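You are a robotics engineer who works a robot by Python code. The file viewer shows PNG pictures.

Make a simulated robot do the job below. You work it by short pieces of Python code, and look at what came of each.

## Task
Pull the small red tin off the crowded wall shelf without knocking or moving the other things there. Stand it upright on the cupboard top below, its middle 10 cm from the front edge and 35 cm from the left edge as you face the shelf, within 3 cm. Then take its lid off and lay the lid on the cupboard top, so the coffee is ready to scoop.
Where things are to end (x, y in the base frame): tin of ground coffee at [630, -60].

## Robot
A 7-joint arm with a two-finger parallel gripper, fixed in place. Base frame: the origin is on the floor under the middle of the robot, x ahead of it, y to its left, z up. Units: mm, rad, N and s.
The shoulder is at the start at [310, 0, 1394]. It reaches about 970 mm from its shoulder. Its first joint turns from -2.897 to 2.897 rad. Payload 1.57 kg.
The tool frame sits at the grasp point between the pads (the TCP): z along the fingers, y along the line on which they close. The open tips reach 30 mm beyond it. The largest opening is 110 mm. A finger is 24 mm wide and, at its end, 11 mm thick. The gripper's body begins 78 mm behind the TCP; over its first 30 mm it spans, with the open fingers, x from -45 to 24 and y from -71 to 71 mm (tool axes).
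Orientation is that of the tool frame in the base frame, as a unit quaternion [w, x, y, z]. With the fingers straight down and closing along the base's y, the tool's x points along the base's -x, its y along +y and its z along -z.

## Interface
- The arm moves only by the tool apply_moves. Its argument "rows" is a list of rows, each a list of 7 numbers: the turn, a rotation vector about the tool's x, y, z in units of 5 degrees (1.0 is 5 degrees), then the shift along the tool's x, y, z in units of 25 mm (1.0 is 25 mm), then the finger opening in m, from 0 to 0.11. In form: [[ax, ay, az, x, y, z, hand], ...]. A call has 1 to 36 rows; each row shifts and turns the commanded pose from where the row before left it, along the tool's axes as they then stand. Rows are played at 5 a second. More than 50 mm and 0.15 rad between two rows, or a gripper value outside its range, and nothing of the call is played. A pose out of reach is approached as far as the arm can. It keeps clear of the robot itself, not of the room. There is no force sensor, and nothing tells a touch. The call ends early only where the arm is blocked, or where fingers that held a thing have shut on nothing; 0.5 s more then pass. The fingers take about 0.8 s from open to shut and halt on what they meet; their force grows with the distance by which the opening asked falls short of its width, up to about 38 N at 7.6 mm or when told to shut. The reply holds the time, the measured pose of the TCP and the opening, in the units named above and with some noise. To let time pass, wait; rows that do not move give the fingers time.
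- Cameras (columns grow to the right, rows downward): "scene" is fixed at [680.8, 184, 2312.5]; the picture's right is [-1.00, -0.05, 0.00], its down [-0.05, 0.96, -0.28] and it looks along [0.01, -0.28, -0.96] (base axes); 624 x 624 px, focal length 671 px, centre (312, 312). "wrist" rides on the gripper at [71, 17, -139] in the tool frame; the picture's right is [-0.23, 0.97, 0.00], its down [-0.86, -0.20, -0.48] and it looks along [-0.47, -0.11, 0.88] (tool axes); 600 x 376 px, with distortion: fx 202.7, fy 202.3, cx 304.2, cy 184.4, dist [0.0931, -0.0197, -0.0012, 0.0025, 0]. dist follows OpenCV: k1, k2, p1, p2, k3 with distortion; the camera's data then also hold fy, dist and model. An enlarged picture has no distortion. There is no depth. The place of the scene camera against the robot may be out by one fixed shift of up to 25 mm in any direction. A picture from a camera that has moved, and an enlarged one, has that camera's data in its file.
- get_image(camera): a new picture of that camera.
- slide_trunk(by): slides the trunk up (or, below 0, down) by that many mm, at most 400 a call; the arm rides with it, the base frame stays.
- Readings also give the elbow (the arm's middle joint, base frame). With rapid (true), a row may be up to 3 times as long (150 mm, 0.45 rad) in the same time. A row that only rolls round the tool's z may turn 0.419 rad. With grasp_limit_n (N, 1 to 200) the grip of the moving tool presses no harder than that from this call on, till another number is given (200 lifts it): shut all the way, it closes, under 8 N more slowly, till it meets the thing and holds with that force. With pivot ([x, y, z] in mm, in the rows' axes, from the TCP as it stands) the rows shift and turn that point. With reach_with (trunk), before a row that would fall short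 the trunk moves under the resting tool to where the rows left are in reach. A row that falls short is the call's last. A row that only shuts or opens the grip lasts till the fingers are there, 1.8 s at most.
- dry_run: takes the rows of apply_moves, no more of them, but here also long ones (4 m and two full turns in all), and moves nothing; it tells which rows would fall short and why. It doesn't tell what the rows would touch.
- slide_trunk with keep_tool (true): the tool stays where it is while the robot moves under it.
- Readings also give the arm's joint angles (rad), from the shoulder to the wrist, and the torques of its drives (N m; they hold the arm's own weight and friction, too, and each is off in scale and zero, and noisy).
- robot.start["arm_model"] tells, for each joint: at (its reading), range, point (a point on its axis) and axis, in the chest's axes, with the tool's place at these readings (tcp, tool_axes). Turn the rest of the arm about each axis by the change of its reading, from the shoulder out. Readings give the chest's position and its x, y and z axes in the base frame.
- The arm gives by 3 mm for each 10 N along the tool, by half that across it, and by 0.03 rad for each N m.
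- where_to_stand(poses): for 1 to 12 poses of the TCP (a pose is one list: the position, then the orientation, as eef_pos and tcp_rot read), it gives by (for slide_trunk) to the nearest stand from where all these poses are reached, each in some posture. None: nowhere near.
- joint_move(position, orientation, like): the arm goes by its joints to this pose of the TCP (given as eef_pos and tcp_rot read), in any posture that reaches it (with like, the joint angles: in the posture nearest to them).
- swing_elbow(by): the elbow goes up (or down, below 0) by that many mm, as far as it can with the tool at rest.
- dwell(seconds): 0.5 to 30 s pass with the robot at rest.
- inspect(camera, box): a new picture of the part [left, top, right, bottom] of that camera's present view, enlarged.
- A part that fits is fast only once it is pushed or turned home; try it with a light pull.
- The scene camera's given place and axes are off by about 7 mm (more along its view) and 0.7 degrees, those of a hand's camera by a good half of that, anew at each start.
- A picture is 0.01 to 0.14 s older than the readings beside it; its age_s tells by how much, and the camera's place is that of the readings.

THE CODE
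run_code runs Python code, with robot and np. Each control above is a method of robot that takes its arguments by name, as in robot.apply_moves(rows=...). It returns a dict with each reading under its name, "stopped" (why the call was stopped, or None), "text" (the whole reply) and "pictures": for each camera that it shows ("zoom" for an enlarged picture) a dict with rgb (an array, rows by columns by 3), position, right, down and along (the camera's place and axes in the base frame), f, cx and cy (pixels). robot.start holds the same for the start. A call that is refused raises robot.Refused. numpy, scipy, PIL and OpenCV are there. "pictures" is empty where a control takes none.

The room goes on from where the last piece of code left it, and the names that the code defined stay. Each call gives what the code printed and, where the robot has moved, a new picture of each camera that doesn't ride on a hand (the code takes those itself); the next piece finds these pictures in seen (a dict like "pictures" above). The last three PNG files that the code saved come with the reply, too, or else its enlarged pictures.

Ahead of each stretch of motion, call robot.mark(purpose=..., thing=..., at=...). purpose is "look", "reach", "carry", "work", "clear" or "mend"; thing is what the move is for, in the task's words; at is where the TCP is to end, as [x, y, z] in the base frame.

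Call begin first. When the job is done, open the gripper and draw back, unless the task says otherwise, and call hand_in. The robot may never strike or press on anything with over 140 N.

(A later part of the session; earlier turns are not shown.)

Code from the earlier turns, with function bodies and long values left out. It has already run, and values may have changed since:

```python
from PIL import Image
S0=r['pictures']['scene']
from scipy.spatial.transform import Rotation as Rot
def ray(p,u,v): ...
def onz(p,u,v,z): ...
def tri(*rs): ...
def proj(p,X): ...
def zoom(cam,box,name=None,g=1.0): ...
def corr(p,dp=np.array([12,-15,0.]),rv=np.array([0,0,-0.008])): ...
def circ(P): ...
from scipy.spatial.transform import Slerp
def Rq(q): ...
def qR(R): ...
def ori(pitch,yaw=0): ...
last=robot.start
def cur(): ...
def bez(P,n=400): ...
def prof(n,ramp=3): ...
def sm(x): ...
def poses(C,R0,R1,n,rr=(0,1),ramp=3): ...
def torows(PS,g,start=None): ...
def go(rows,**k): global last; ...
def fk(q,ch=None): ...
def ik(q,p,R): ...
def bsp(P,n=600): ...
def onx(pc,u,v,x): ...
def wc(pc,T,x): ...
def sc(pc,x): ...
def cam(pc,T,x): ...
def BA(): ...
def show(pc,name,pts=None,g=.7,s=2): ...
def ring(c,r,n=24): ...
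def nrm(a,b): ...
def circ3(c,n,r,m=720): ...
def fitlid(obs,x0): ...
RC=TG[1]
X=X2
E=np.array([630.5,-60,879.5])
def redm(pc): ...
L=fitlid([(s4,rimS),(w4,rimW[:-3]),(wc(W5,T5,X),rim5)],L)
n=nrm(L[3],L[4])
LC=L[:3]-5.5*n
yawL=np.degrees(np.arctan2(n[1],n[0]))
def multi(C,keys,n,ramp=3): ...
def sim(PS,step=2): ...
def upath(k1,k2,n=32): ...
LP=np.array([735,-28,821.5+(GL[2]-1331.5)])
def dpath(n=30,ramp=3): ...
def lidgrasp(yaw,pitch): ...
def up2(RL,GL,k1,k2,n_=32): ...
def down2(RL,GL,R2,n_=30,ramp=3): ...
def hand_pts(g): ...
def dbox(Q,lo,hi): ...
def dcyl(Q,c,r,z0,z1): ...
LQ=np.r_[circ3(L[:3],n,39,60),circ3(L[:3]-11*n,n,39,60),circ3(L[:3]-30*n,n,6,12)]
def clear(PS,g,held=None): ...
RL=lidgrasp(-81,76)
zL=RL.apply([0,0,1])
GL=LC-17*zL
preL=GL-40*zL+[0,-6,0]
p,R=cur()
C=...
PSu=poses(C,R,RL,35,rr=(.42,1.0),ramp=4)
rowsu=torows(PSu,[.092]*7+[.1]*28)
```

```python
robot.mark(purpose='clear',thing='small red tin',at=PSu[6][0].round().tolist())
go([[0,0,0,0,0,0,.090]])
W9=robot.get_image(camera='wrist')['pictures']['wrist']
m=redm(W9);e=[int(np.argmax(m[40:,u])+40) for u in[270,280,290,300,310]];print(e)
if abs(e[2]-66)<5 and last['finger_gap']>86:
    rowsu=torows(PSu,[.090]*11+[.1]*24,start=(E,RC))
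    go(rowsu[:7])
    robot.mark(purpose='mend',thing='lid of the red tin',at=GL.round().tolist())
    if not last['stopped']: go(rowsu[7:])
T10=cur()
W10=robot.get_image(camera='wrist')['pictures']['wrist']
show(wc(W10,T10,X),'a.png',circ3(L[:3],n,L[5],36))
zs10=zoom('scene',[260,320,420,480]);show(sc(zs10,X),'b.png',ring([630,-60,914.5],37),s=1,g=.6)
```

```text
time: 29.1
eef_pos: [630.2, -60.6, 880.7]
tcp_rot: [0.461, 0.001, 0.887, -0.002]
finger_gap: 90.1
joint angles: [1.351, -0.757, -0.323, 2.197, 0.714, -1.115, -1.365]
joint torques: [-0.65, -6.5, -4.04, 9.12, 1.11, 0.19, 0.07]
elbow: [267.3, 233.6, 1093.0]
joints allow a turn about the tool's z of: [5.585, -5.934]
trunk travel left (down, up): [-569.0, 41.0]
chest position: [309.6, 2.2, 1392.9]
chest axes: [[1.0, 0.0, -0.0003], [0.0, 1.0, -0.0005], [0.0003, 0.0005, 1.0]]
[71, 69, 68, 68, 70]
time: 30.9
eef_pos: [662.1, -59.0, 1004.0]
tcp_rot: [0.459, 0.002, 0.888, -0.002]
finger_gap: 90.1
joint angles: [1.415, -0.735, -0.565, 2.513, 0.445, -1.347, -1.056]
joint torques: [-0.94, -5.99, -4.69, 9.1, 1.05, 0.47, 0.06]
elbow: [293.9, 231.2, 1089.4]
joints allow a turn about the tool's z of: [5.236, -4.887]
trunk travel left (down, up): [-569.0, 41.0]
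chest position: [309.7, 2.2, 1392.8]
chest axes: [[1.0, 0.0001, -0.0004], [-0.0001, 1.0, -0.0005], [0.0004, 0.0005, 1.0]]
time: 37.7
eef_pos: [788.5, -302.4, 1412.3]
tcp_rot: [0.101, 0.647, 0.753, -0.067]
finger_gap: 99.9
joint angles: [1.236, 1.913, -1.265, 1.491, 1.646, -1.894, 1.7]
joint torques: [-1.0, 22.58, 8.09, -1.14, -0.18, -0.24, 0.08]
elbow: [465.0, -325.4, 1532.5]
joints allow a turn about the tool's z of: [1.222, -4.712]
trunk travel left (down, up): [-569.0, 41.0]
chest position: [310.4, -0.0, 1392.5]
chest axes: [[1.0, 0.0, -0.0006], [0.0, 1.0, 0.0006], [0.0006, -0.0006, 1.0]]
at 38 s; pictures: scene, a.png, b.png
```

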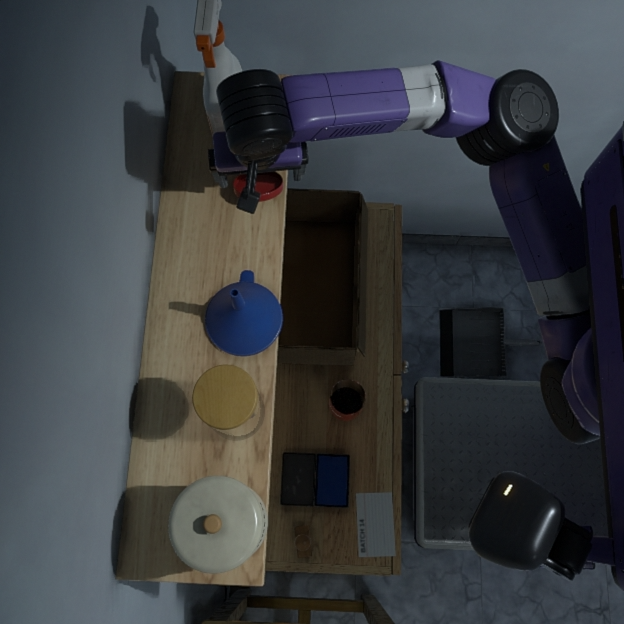

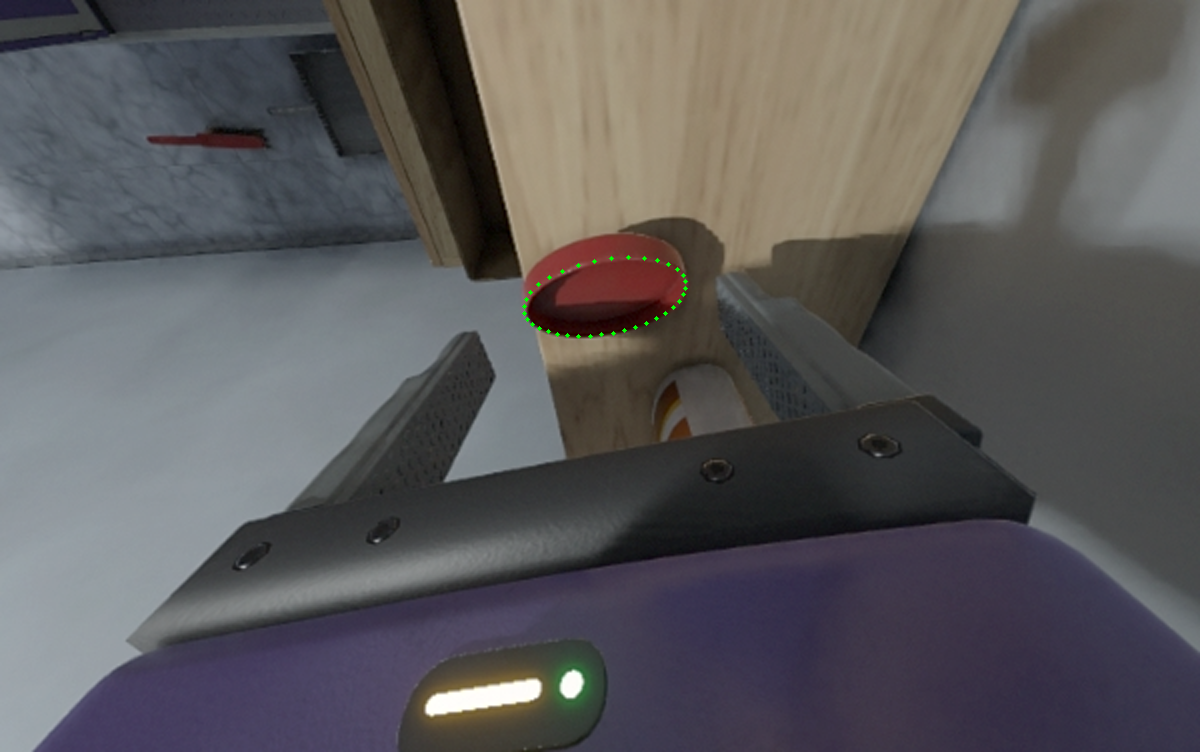

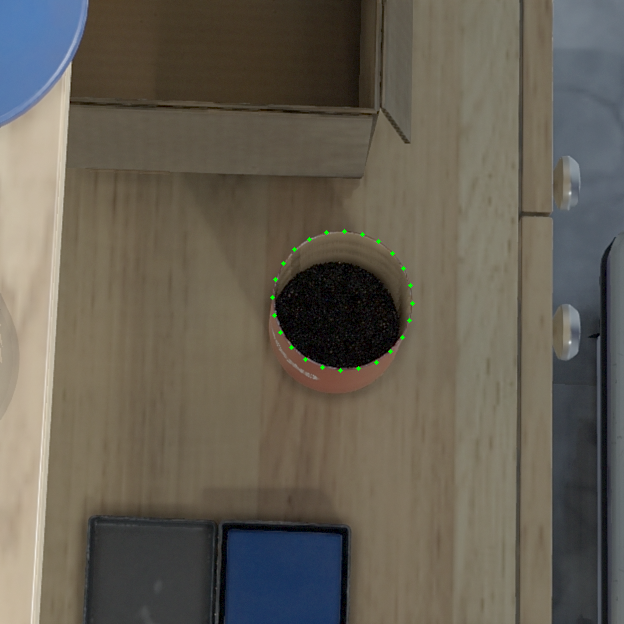

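```python
p,R=cur()
robot.mark(purpose='mend',thing='lid of the red tin',at=GL.round().tolist())
rows=torows(poses(bez([preL,GL]),RL,RL,5,ramp=2),.1,start=(preL,RL))
print(robot.dry_run(rows=rows)['text'])
go(rows)
T11=cur();print('lid centre in tool',T11[1].inv().apply(LC-T11[0]))
e=T11[1].inv().apply(LC-T11[0])
if abs(e[0])<4 and abs(e[1])<4 and e[2]<22:
    go([[0,0,0,0,0,0,.092],[0,0,0,0,0,0,.083],[0,0,0,0,0,0,.068]])
TL=cur()
W11=robot.get_image(camera='wrist')['pictures']['wrist']
show(wc(W11,TL,X),'a.png',circ3(L[:3],n,L[5],36))
```

```text
every row is in reach
time: 39.2
eef_pos: [791.9, -306.7, 1371.9]
tcp_rot: [0.101, 0.647, 0.753, -0.067]
finger_gap: 99.9
joint angles: [1.248, 1.85, -1.295, 1.545, 1.599, -1.857, 1.724]
joint torques: [0.01, 22.14, 8.32, -0.58, -0.22, -0.06, 0.14]
elbow: [459.3, -335.8, 1509.0]
joints allow a turn about the tool's z of: [1.222, -4.712]
trunk travel left (down, up): [-569.0, 41.0]
chest position: [310.4, -0.1, 1392.5]
chest axes: [[1.0, 0.0, -0.0006], [0.0, 1.0, 0.0006], [0.0006, -0.0006, 1.0]]
lid centre in tool [ 0.252  2.072 17.799]
time: 40.4
eef_pos: [792.7, -306.7, 1373.9]
tcp_rot: [0.101, 0.646, 0.753, -0.067]
finger_gap: 77.5
joint angles: [1.246, 1.85, -1.295, 1.541, 1.6, -1.861, 1.723]
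joint torques: [-0.43, 22.91, 8.58, -0.68, -0.13, -0.14, 0.11]
elbow: [460.9, -331.1, 1511.3]
joints allow a turn about the tool's z of: [1.222, -4.712]
trunk travel left (down, up): [-569.0, 41.0]
chest position: [310.4, -0.1, 1392.4]
chest axes: [[1.0, 0.0, -0.0006], [0.0, 1.0, 0.0006], [0.0006, -0.0006, 1.0]]
at 40 s; pictures: scene, a.png
```

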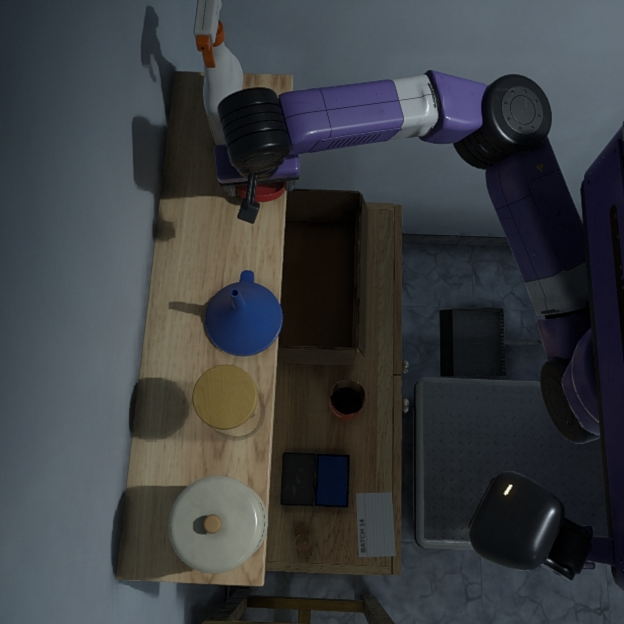

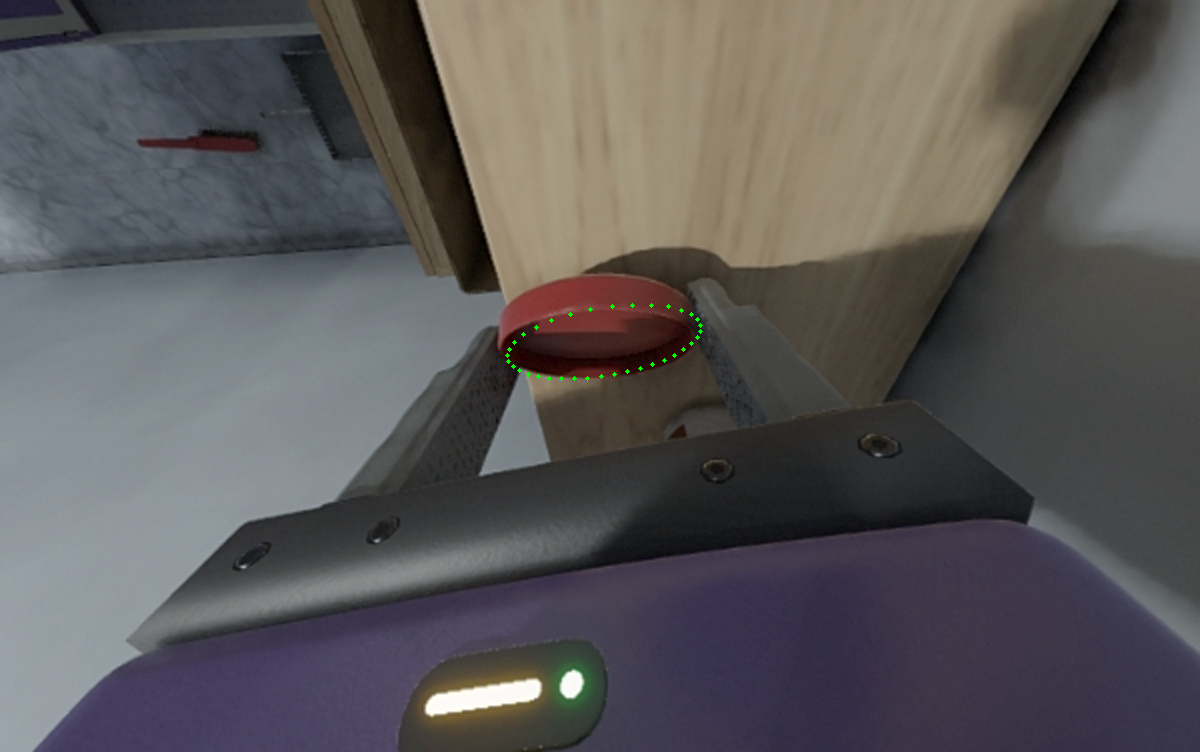

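```python
p,R=cur()
held=R.inv().apply(LQ-p)
hL=p[2]-1331.5
def dplan(dyaw,lc,start,n_=32):
    R2=Rot.from_euler('z',dyaw,degrees=True)*R
    off=R2.apply(R.inv().apply(LC-p))
    LP=np.array([lc[0]-off[0],lc[1]-off[1],821.5+hL])
    C=bsp([start,p+[-8,4,38],[650,-295,1408],[635,-230,1200],[655,-70,1050],LP+[-5,0,120],LP+[0,0,18]])
    return poses(C,R,R2,n_,rr=(.15,.85),ramp=4),LP,R2
for dyaw,lc in[(0,(742,-30)),(40,(735,-35)),(81,(735,-38))]:
    PS,LP,R2=dplan(dyaw,lc,p+[-1,1,14])
    PS=[(p+[-1,1,14],R)]+PS+[(LP,R2)]
    print(dyaw,LP,robot.dry_run(rows=torows(PS,.068))['text'])
    print(clear(PS,92,held))
```

```text
0 [739.626 -26.44  863.9  ] every row is in reach
{'shelf': (0.5, 26), 'box': (32.4, 24), 'tin': (10.7, 30), 'funnel': (41.7, 20), 'spray': (17.6, 1), 'cup': (18.2, 33), 'pad': (48.1, 34), 'jar': (25.8, 26)}
40 [730.893 -33.799 863.9  ] every row is in reach
{'shelf': (2.8, 1), 'box': (24.3, 26), 'tin': (3.2, 34), 'funnel': (52.5, 1), 'spray': (17.6, 1), 'cup': (35.1, 33), 'pad': (34.5, 34), 'jar': (57.9, 27)}
81 [731.112 -39.788 863.9  ] every row is in reach
{'shelf': (2.8, 1), 'box': (18.3, 26), 'tin': (28.7, 34), 'funnel': (52.5, 1), 'spray': (17.6, 1), 'cup': (52.5, 33), 'pad': (29.9, 34), 'jar': (78.0, 27)}
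at 40 s; pictures: scene
```

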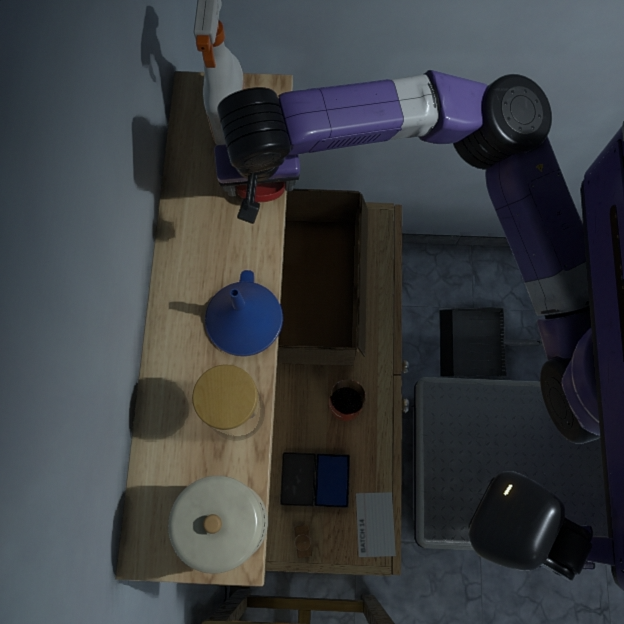

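```python
def dplan(dyaw,lc,start,n_=32):
    R2=Rot.from_euler('z',dyaw,degrees=True)*R
    off=R2.apply(R.inv().apply(LC-p))
    LP=np.array([lc[0]-off[0],lc[1]-off[1],821.5+hL])
    C=bsp([start,p+[-8,4,38],[650,-295,1408],[640,-230,1200],[665,-50,1065],LP+[-8,0,120],LP+[0,0,18]])
    return poses(C,R,R2,n_,rr=(.15,.8),ramp=4),LP,R2
st=p+[-1,1,14]
PS,LP,R2=dplan(81,(730,-28),st)
d=robot.dry_run(rows=torows([(st,R)]+PS+[(LP,R2)],.068))['text'];print(d,LP)
c=clear([(st,R)]+PS+[(LP,R2)],92,held[:120]);print(c)
HP=hand_pts(78);sh=min(dbox(a+b.apply(HP),[751,-520,1305],[960,275,1331.5]) for a,b in PS[4:]);print(sh)
if d.startswith('every') and sh>22 and c['box'][0]>20:
    robot.mark(purpose='carry',thing='lid of the red tin',at=LP.round().tolist())
    go(torows(poses(bez([p,st]),R,R,3,ramp=2),.066))
    W12=robot.get_image(camera='wrist')['pictures']['wrist']
    def cen(w):
        m=redm(w)[110:210,230:370];v,u=np.nonzero(m);return np.array([u.mean(),v.mean(),len(u)])
    print(cen(W11),cen(W12))
    if np.linalg.norm((cen(W11)-cen(W12))[:2])<2.5 and last['finger_gap']>73:
        go(torows(PS,.066))
    T12=cur()
    W13=robot.get_image(camera='wrist')['pictures']['wrist'];print(cen(W13))
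    show(wc(W13,T12,X),'a.png',T12[0]+T12[1].apply(held[:60:2]))
```

```text
every row is in reach [726.112 -29.788 863.9  ]
{'shelf': (2.8, 1), 'box': (33.8, 27), 'tin': (24.7, 34), 'funnel': (52.5, 1), 'spray': (17.6, 1), 'cup': (54.9, 34), 'pad': (19.9, 34), 'jar': (75.5, 27)}
41.03607119007536
time: 42.1
eef_pos: [791.0, -305.5, 1386.9]
tcp_rot: [0.101, 0.646, 0.753, -0.067]
finger_gap: 77.5
joint angles: [1.244, 1.88, -1.293, 1.522, 1.625, -1.864, 1.712]
joint torques: [-0.35, 21.66, 8.56, -0.51, -0.12, -0.12, 0.13]
elbow: [459.5, -332.4, 1515.2]
joints allow a turn about the tool's z of: [1.222, -4.712]
trunk travel left (down, up): [-569.0, 41.0]
chest position: [310.4, -0.1, 1392.4]
chest axes: [[1.0, 0.0, -0.0006], [0.0, 1.0, 0.0006], [0.0006, -0.0006, 1.0]]
[  68.284   48.313 3100.   ] [  68.023   47.734 2915.   ]
time: 49.6
eef_pos: [730.1, -30.0, 881.4]
tcp_rot: [0.122, 0.002, 0.992, 0.013]
finger_gap: 77.5
joint angles: [1.182, 1.105, -2.061, 1.998, 0.73, -1.225, 1.061]
joint torques: [-0.59, 15.98, 7.17, 5.57, 0.02, 0.02, 0.06]
elbow: [469.2, -292.0, 1207.0]
joints allow a turn about the tool's z of: [4.538, -4.712]
trunk travel left (down, up): [-569.0, 41.0]
chest position: [310.4, 0.4, 1392.8]
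chest axes: [[1.0, 0.0, -0.0005], [0.0, 1.0, 0.0003], [0.0005, -0.0003, 1.0]]
[  65.778   49.977 3209.   ]
at 50 s; pictures: scene, a.png
```

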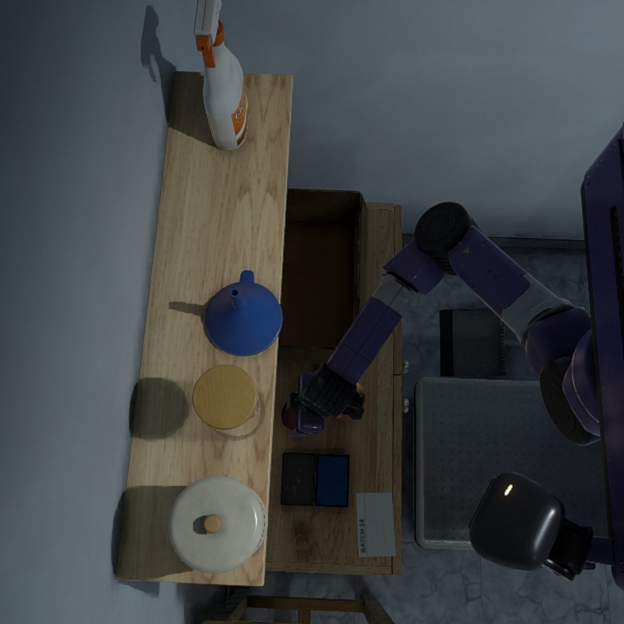

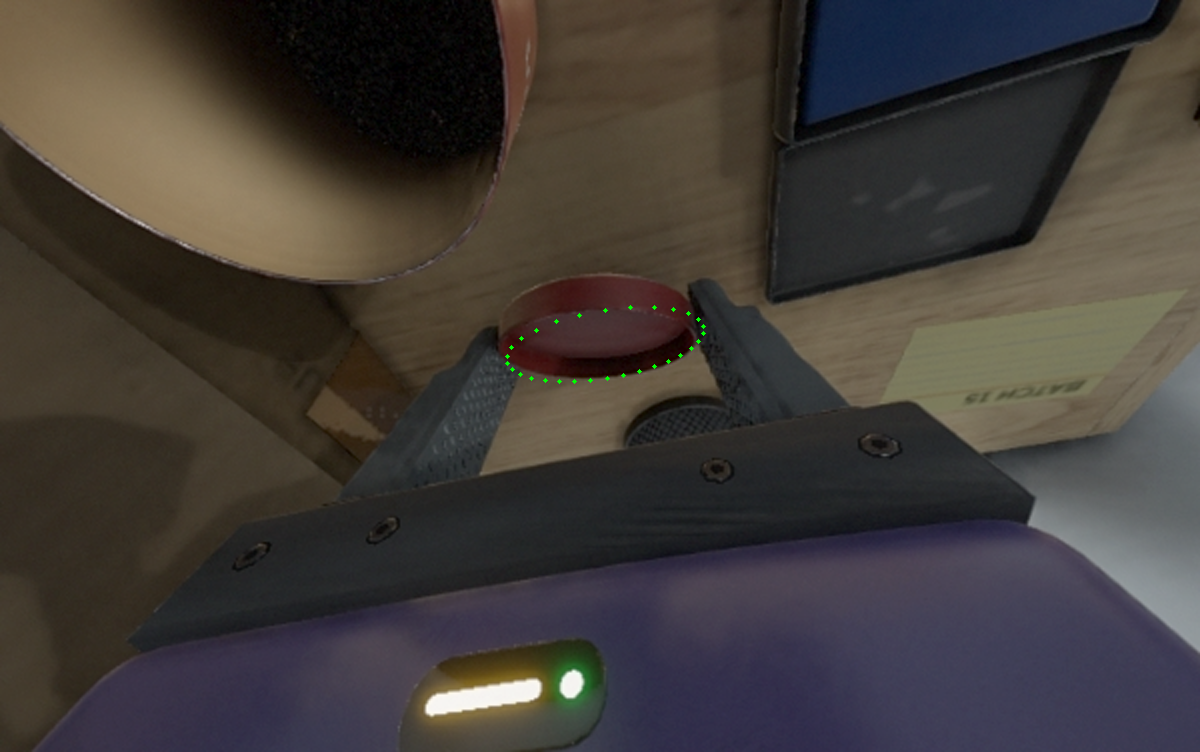

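```python
p,R=cur();E2=np.array([p[0],p[1],863.2])
robot.mark(purpose='carry',thing='lid of the red tin',at=E2.tolist())
go(torows([(p+(E2-p)*s,R) for s in[.25,.6,.85,1]],.066))
if abs(last['eef_pos'][2]-863.2)<2.5:
    F=np.array([665,-25,1030.])
    robot.mark(purpose='clear',thing='lid of the red tin',at=F.tolist())
    go([[0,0,0,0,0,0,.098]])
    p,R=cur()
    Wr=robot.get_image(camera='wrist')['pictures']['wrist'];show(Wr,'c.png')
    PS=poses(bez([p,p+[-3,0,100],F]),R,R,10)
    print(clear(PS,98));d=robot.dry_run(rows=torows(PS,.098))['text'];print(d)
    if d.startswith('every'):go(torows(PS,.098))
T14=cur()
W14=robot.get_image(camera='wrist')['pictures']['wrist'];show(wc(W14,T14,X),'a.png',ring([630,-60,914.5],37))
zs14=zoom('scene',[260,320,420,480]);show(sc(zs14,X),'b.png',None,s=1,g=.6)
```

```text
time: 50.7
eef_pos: [729.3, -30.4, 863.2]
tcp_rot: [0.121, 0.002, 0.993, 0.013]
finger_gap: 77.5
joint angles: [1.18, 1.08, -2.082, 1.958, 0.707, -1.199, 1.051]
joint torques: [-0.89, 15.8, 6.99, 5.22, -0.06, 0.02, 0.06]
elbow: [464.8, -289.4, 1199.3]
joints allow a turn about the tool's z of: [2.967, -4.712]
trunk travel left (down, up): [-569.0, 41.0]
chest position: [310.3, 0.4, 1392.9]
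chest axes: [[1.0, 0.0, -0.0005], [0.0, 1.0, 0.0003], [0.0005, -0.0003, 1.0]]
time: 51.5
eef_pos: [728.3, -30.0, 861.8]
tcp_rot: [0.122, 0.003, 0.992, 0.012]
finger_gap: 98.1
joint angles: [1.183, 1.079, -2.084, 1.958, 0.7, -1.196, 1.051]
joint torques: [-0.74, 15.41, 7.13, 6.01, -0.02, -0.03, 0.16]
elbow: [464.3, -288.5, 1196.3]
joints allow a turn about the tool's z of: [2.967, -4.712]
trunk travel left (down, up): [-569.0, 41.0]
chest position: [310.4, 0.4, 1392.8]
chest axes: [[1.0, 0.0, -0.0005], [0.0, 1.0, 0.0003], [0.0005, -0.0003, 1.0]]
{'shelf': (62.8, 6), 'box': (33.1, 1), 'tin': (25.8, 1), 'funnel': (74.7, 7), 'spray': (313.1, 6), 'cup': (70.7, 1), 'pad': (17.2, 1), 'jar': (86.0, 7), 'lid': (235.7, 7)}
every row is in reach
time: 53.9
eef_pos: [665.2, -27.3, 1029.2]
tcp_rot: [0.122, 0.003, 0.992, 0.012]
finger_gap: 98.1
joint angles: [1.271, 1.29, -1.888, 2.435, 0.927, -1.477, 1.222]
joint torques: [-0.54, 14.73, 6.68, 4.14, -0.06, -0.05, 0.07]
elbow: [453.0, -336.3, 1277.1]
joints allow a turn about the tool's z of: [2.269, -3.491]
trunk travel left (down, up): [-569.0, 41.0]
chest position: [310.3, 0.3, 1393.0]
chest axes: [[1.0, 0.0, -0.0005], [0.0, 1.0, 0.0004], [0.0005, -0.0004, 1.0]]
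at 54 s; pictures: scene, c.png, a.png, b.png
```

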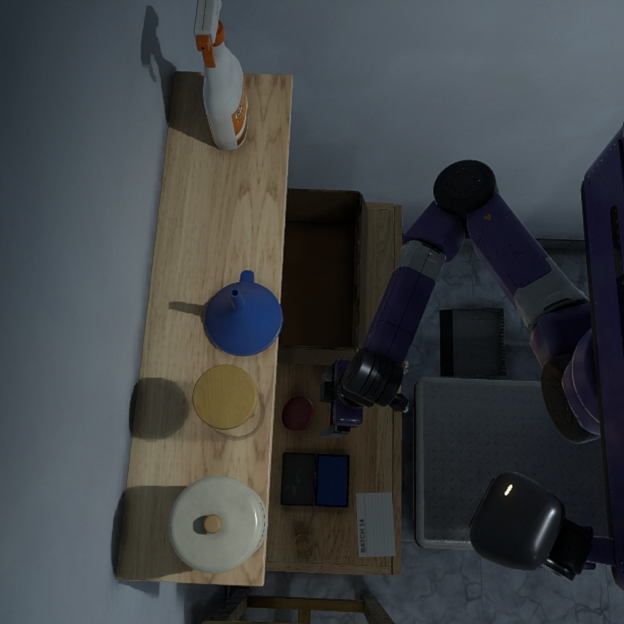

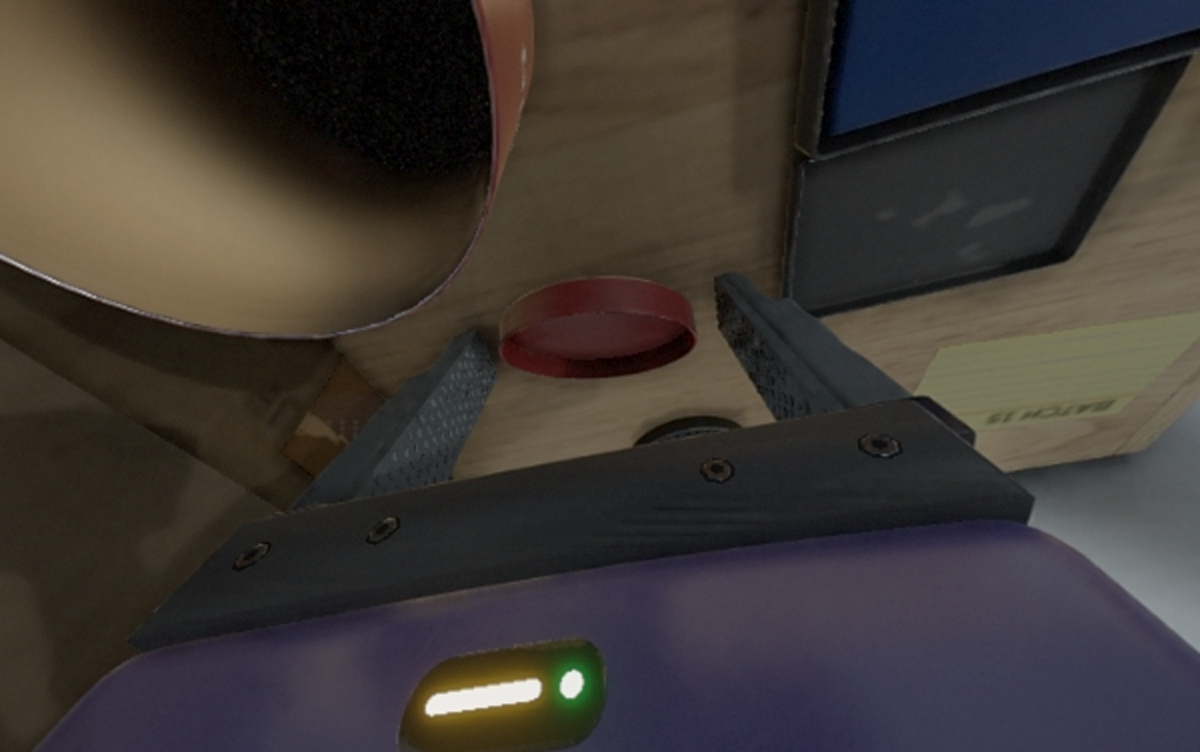

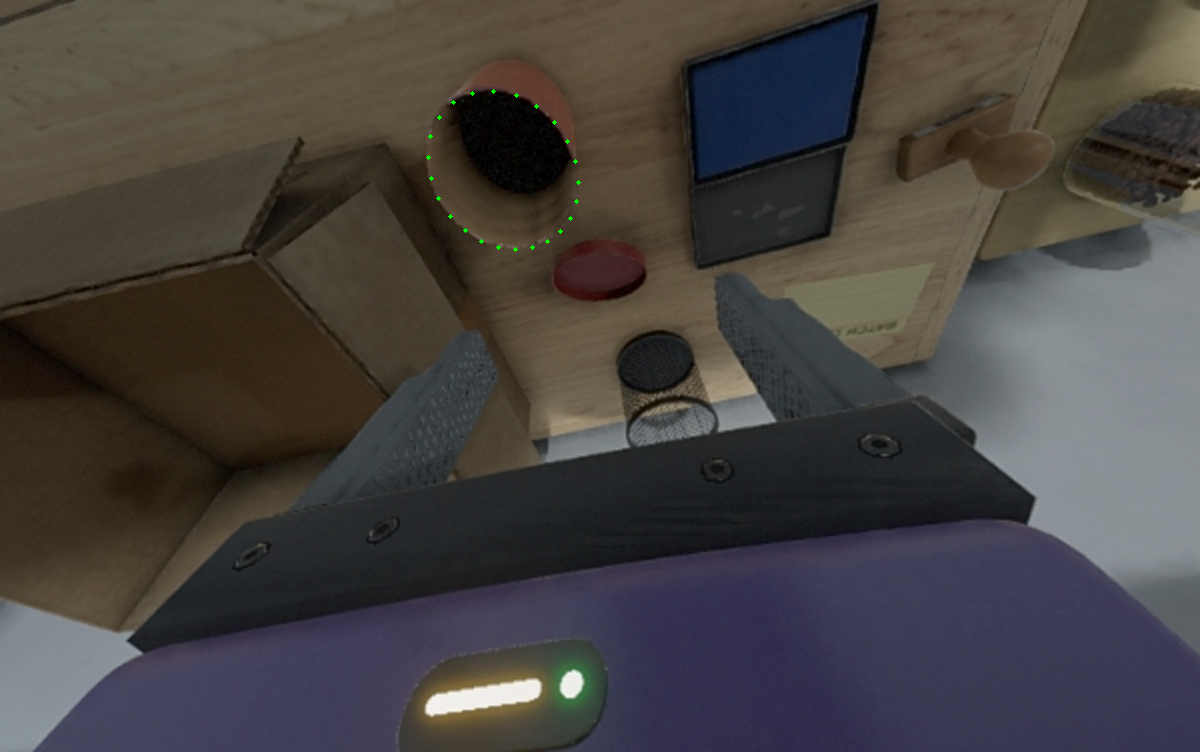

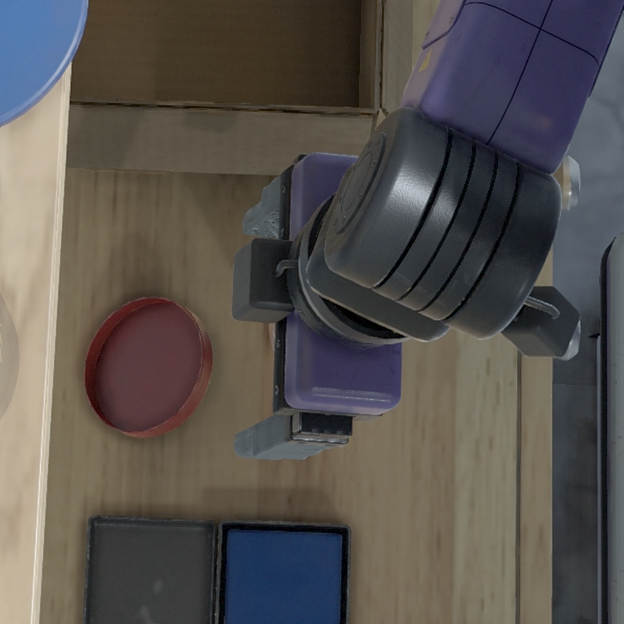

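```python
S1=robot.get_image(camera='scene')['pictures']['scene']
Image.fromarray(np.hstack([S0['rgb'][:,100:420],S1['rgb'][:,100:420]])).resize((1280,1248),Image.LANCZOS).save('a.png')
zoom('scene',[150,120,370,340],'b.png',.6)
zoom('scene',[260,320,420,480],'c.png',.6)
```

```text
at 54 s; pictures: a.png, b.png, c.png
```

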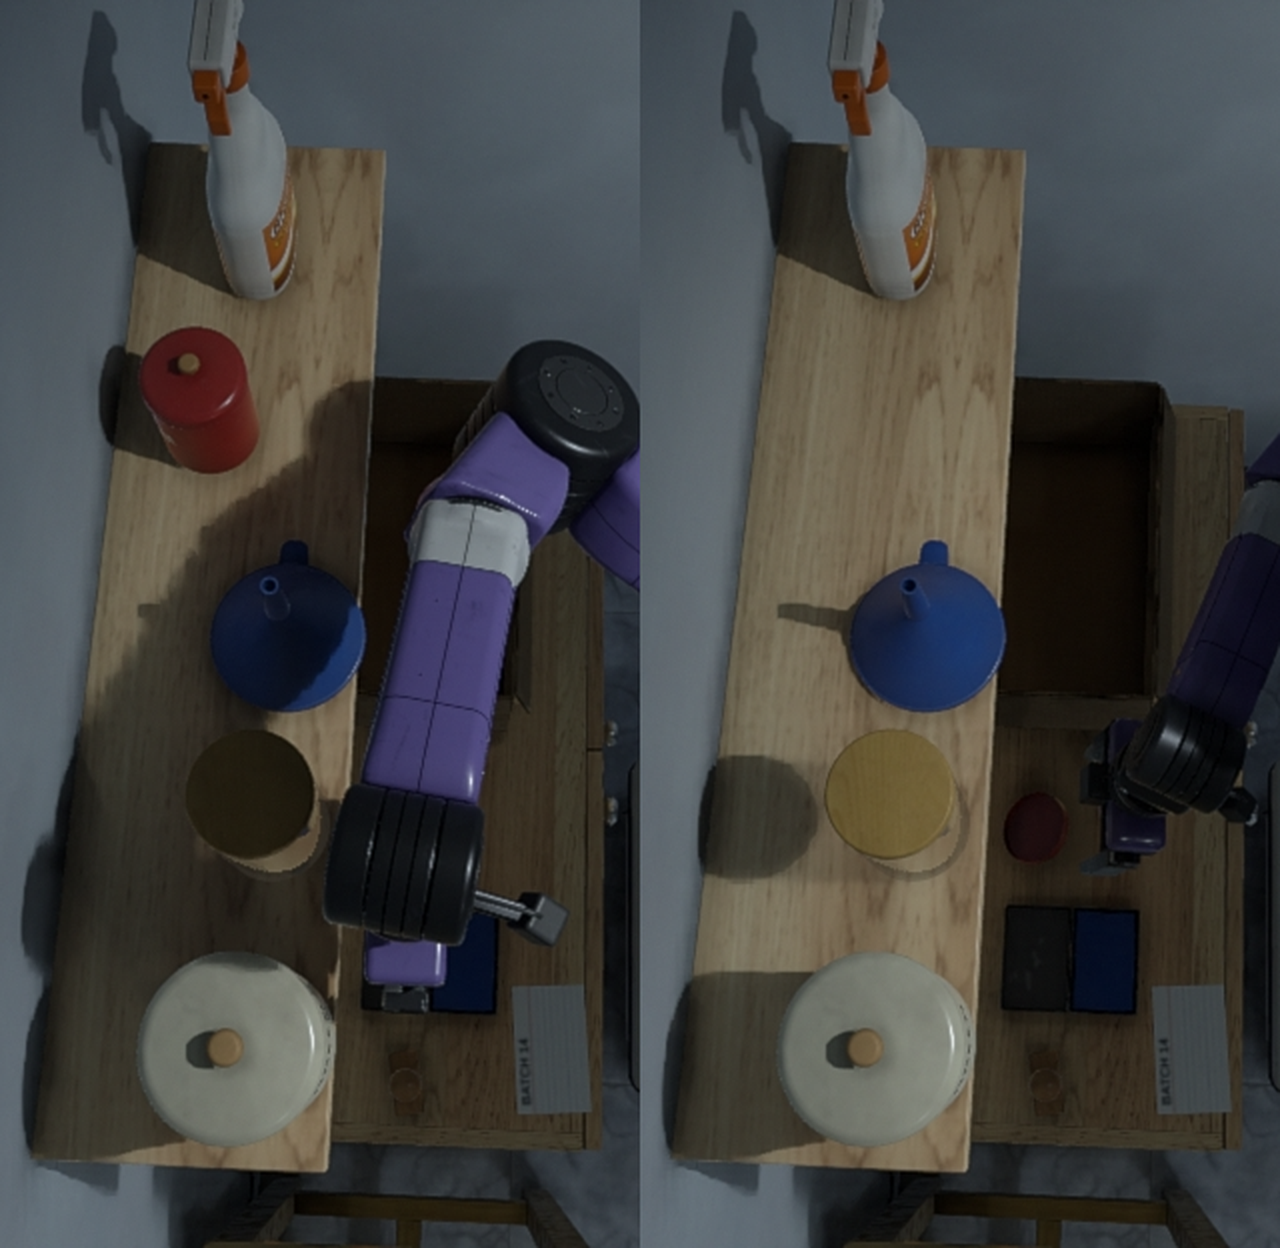

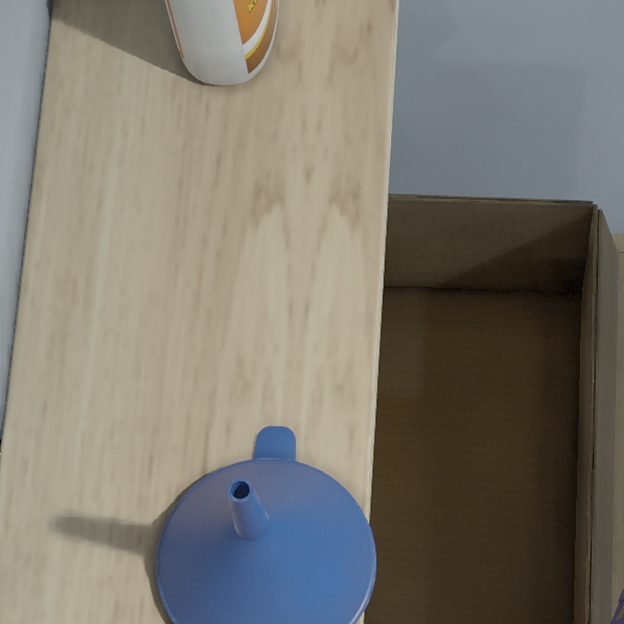

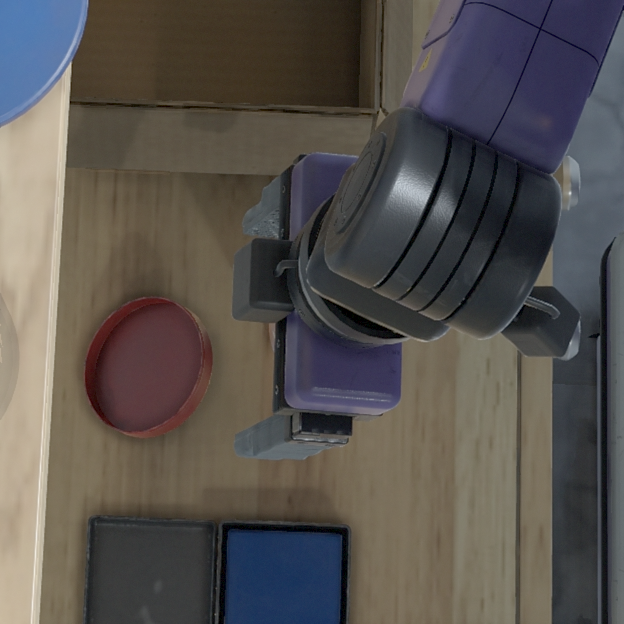

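Request:
hand_in()

```text
Handed in.
```

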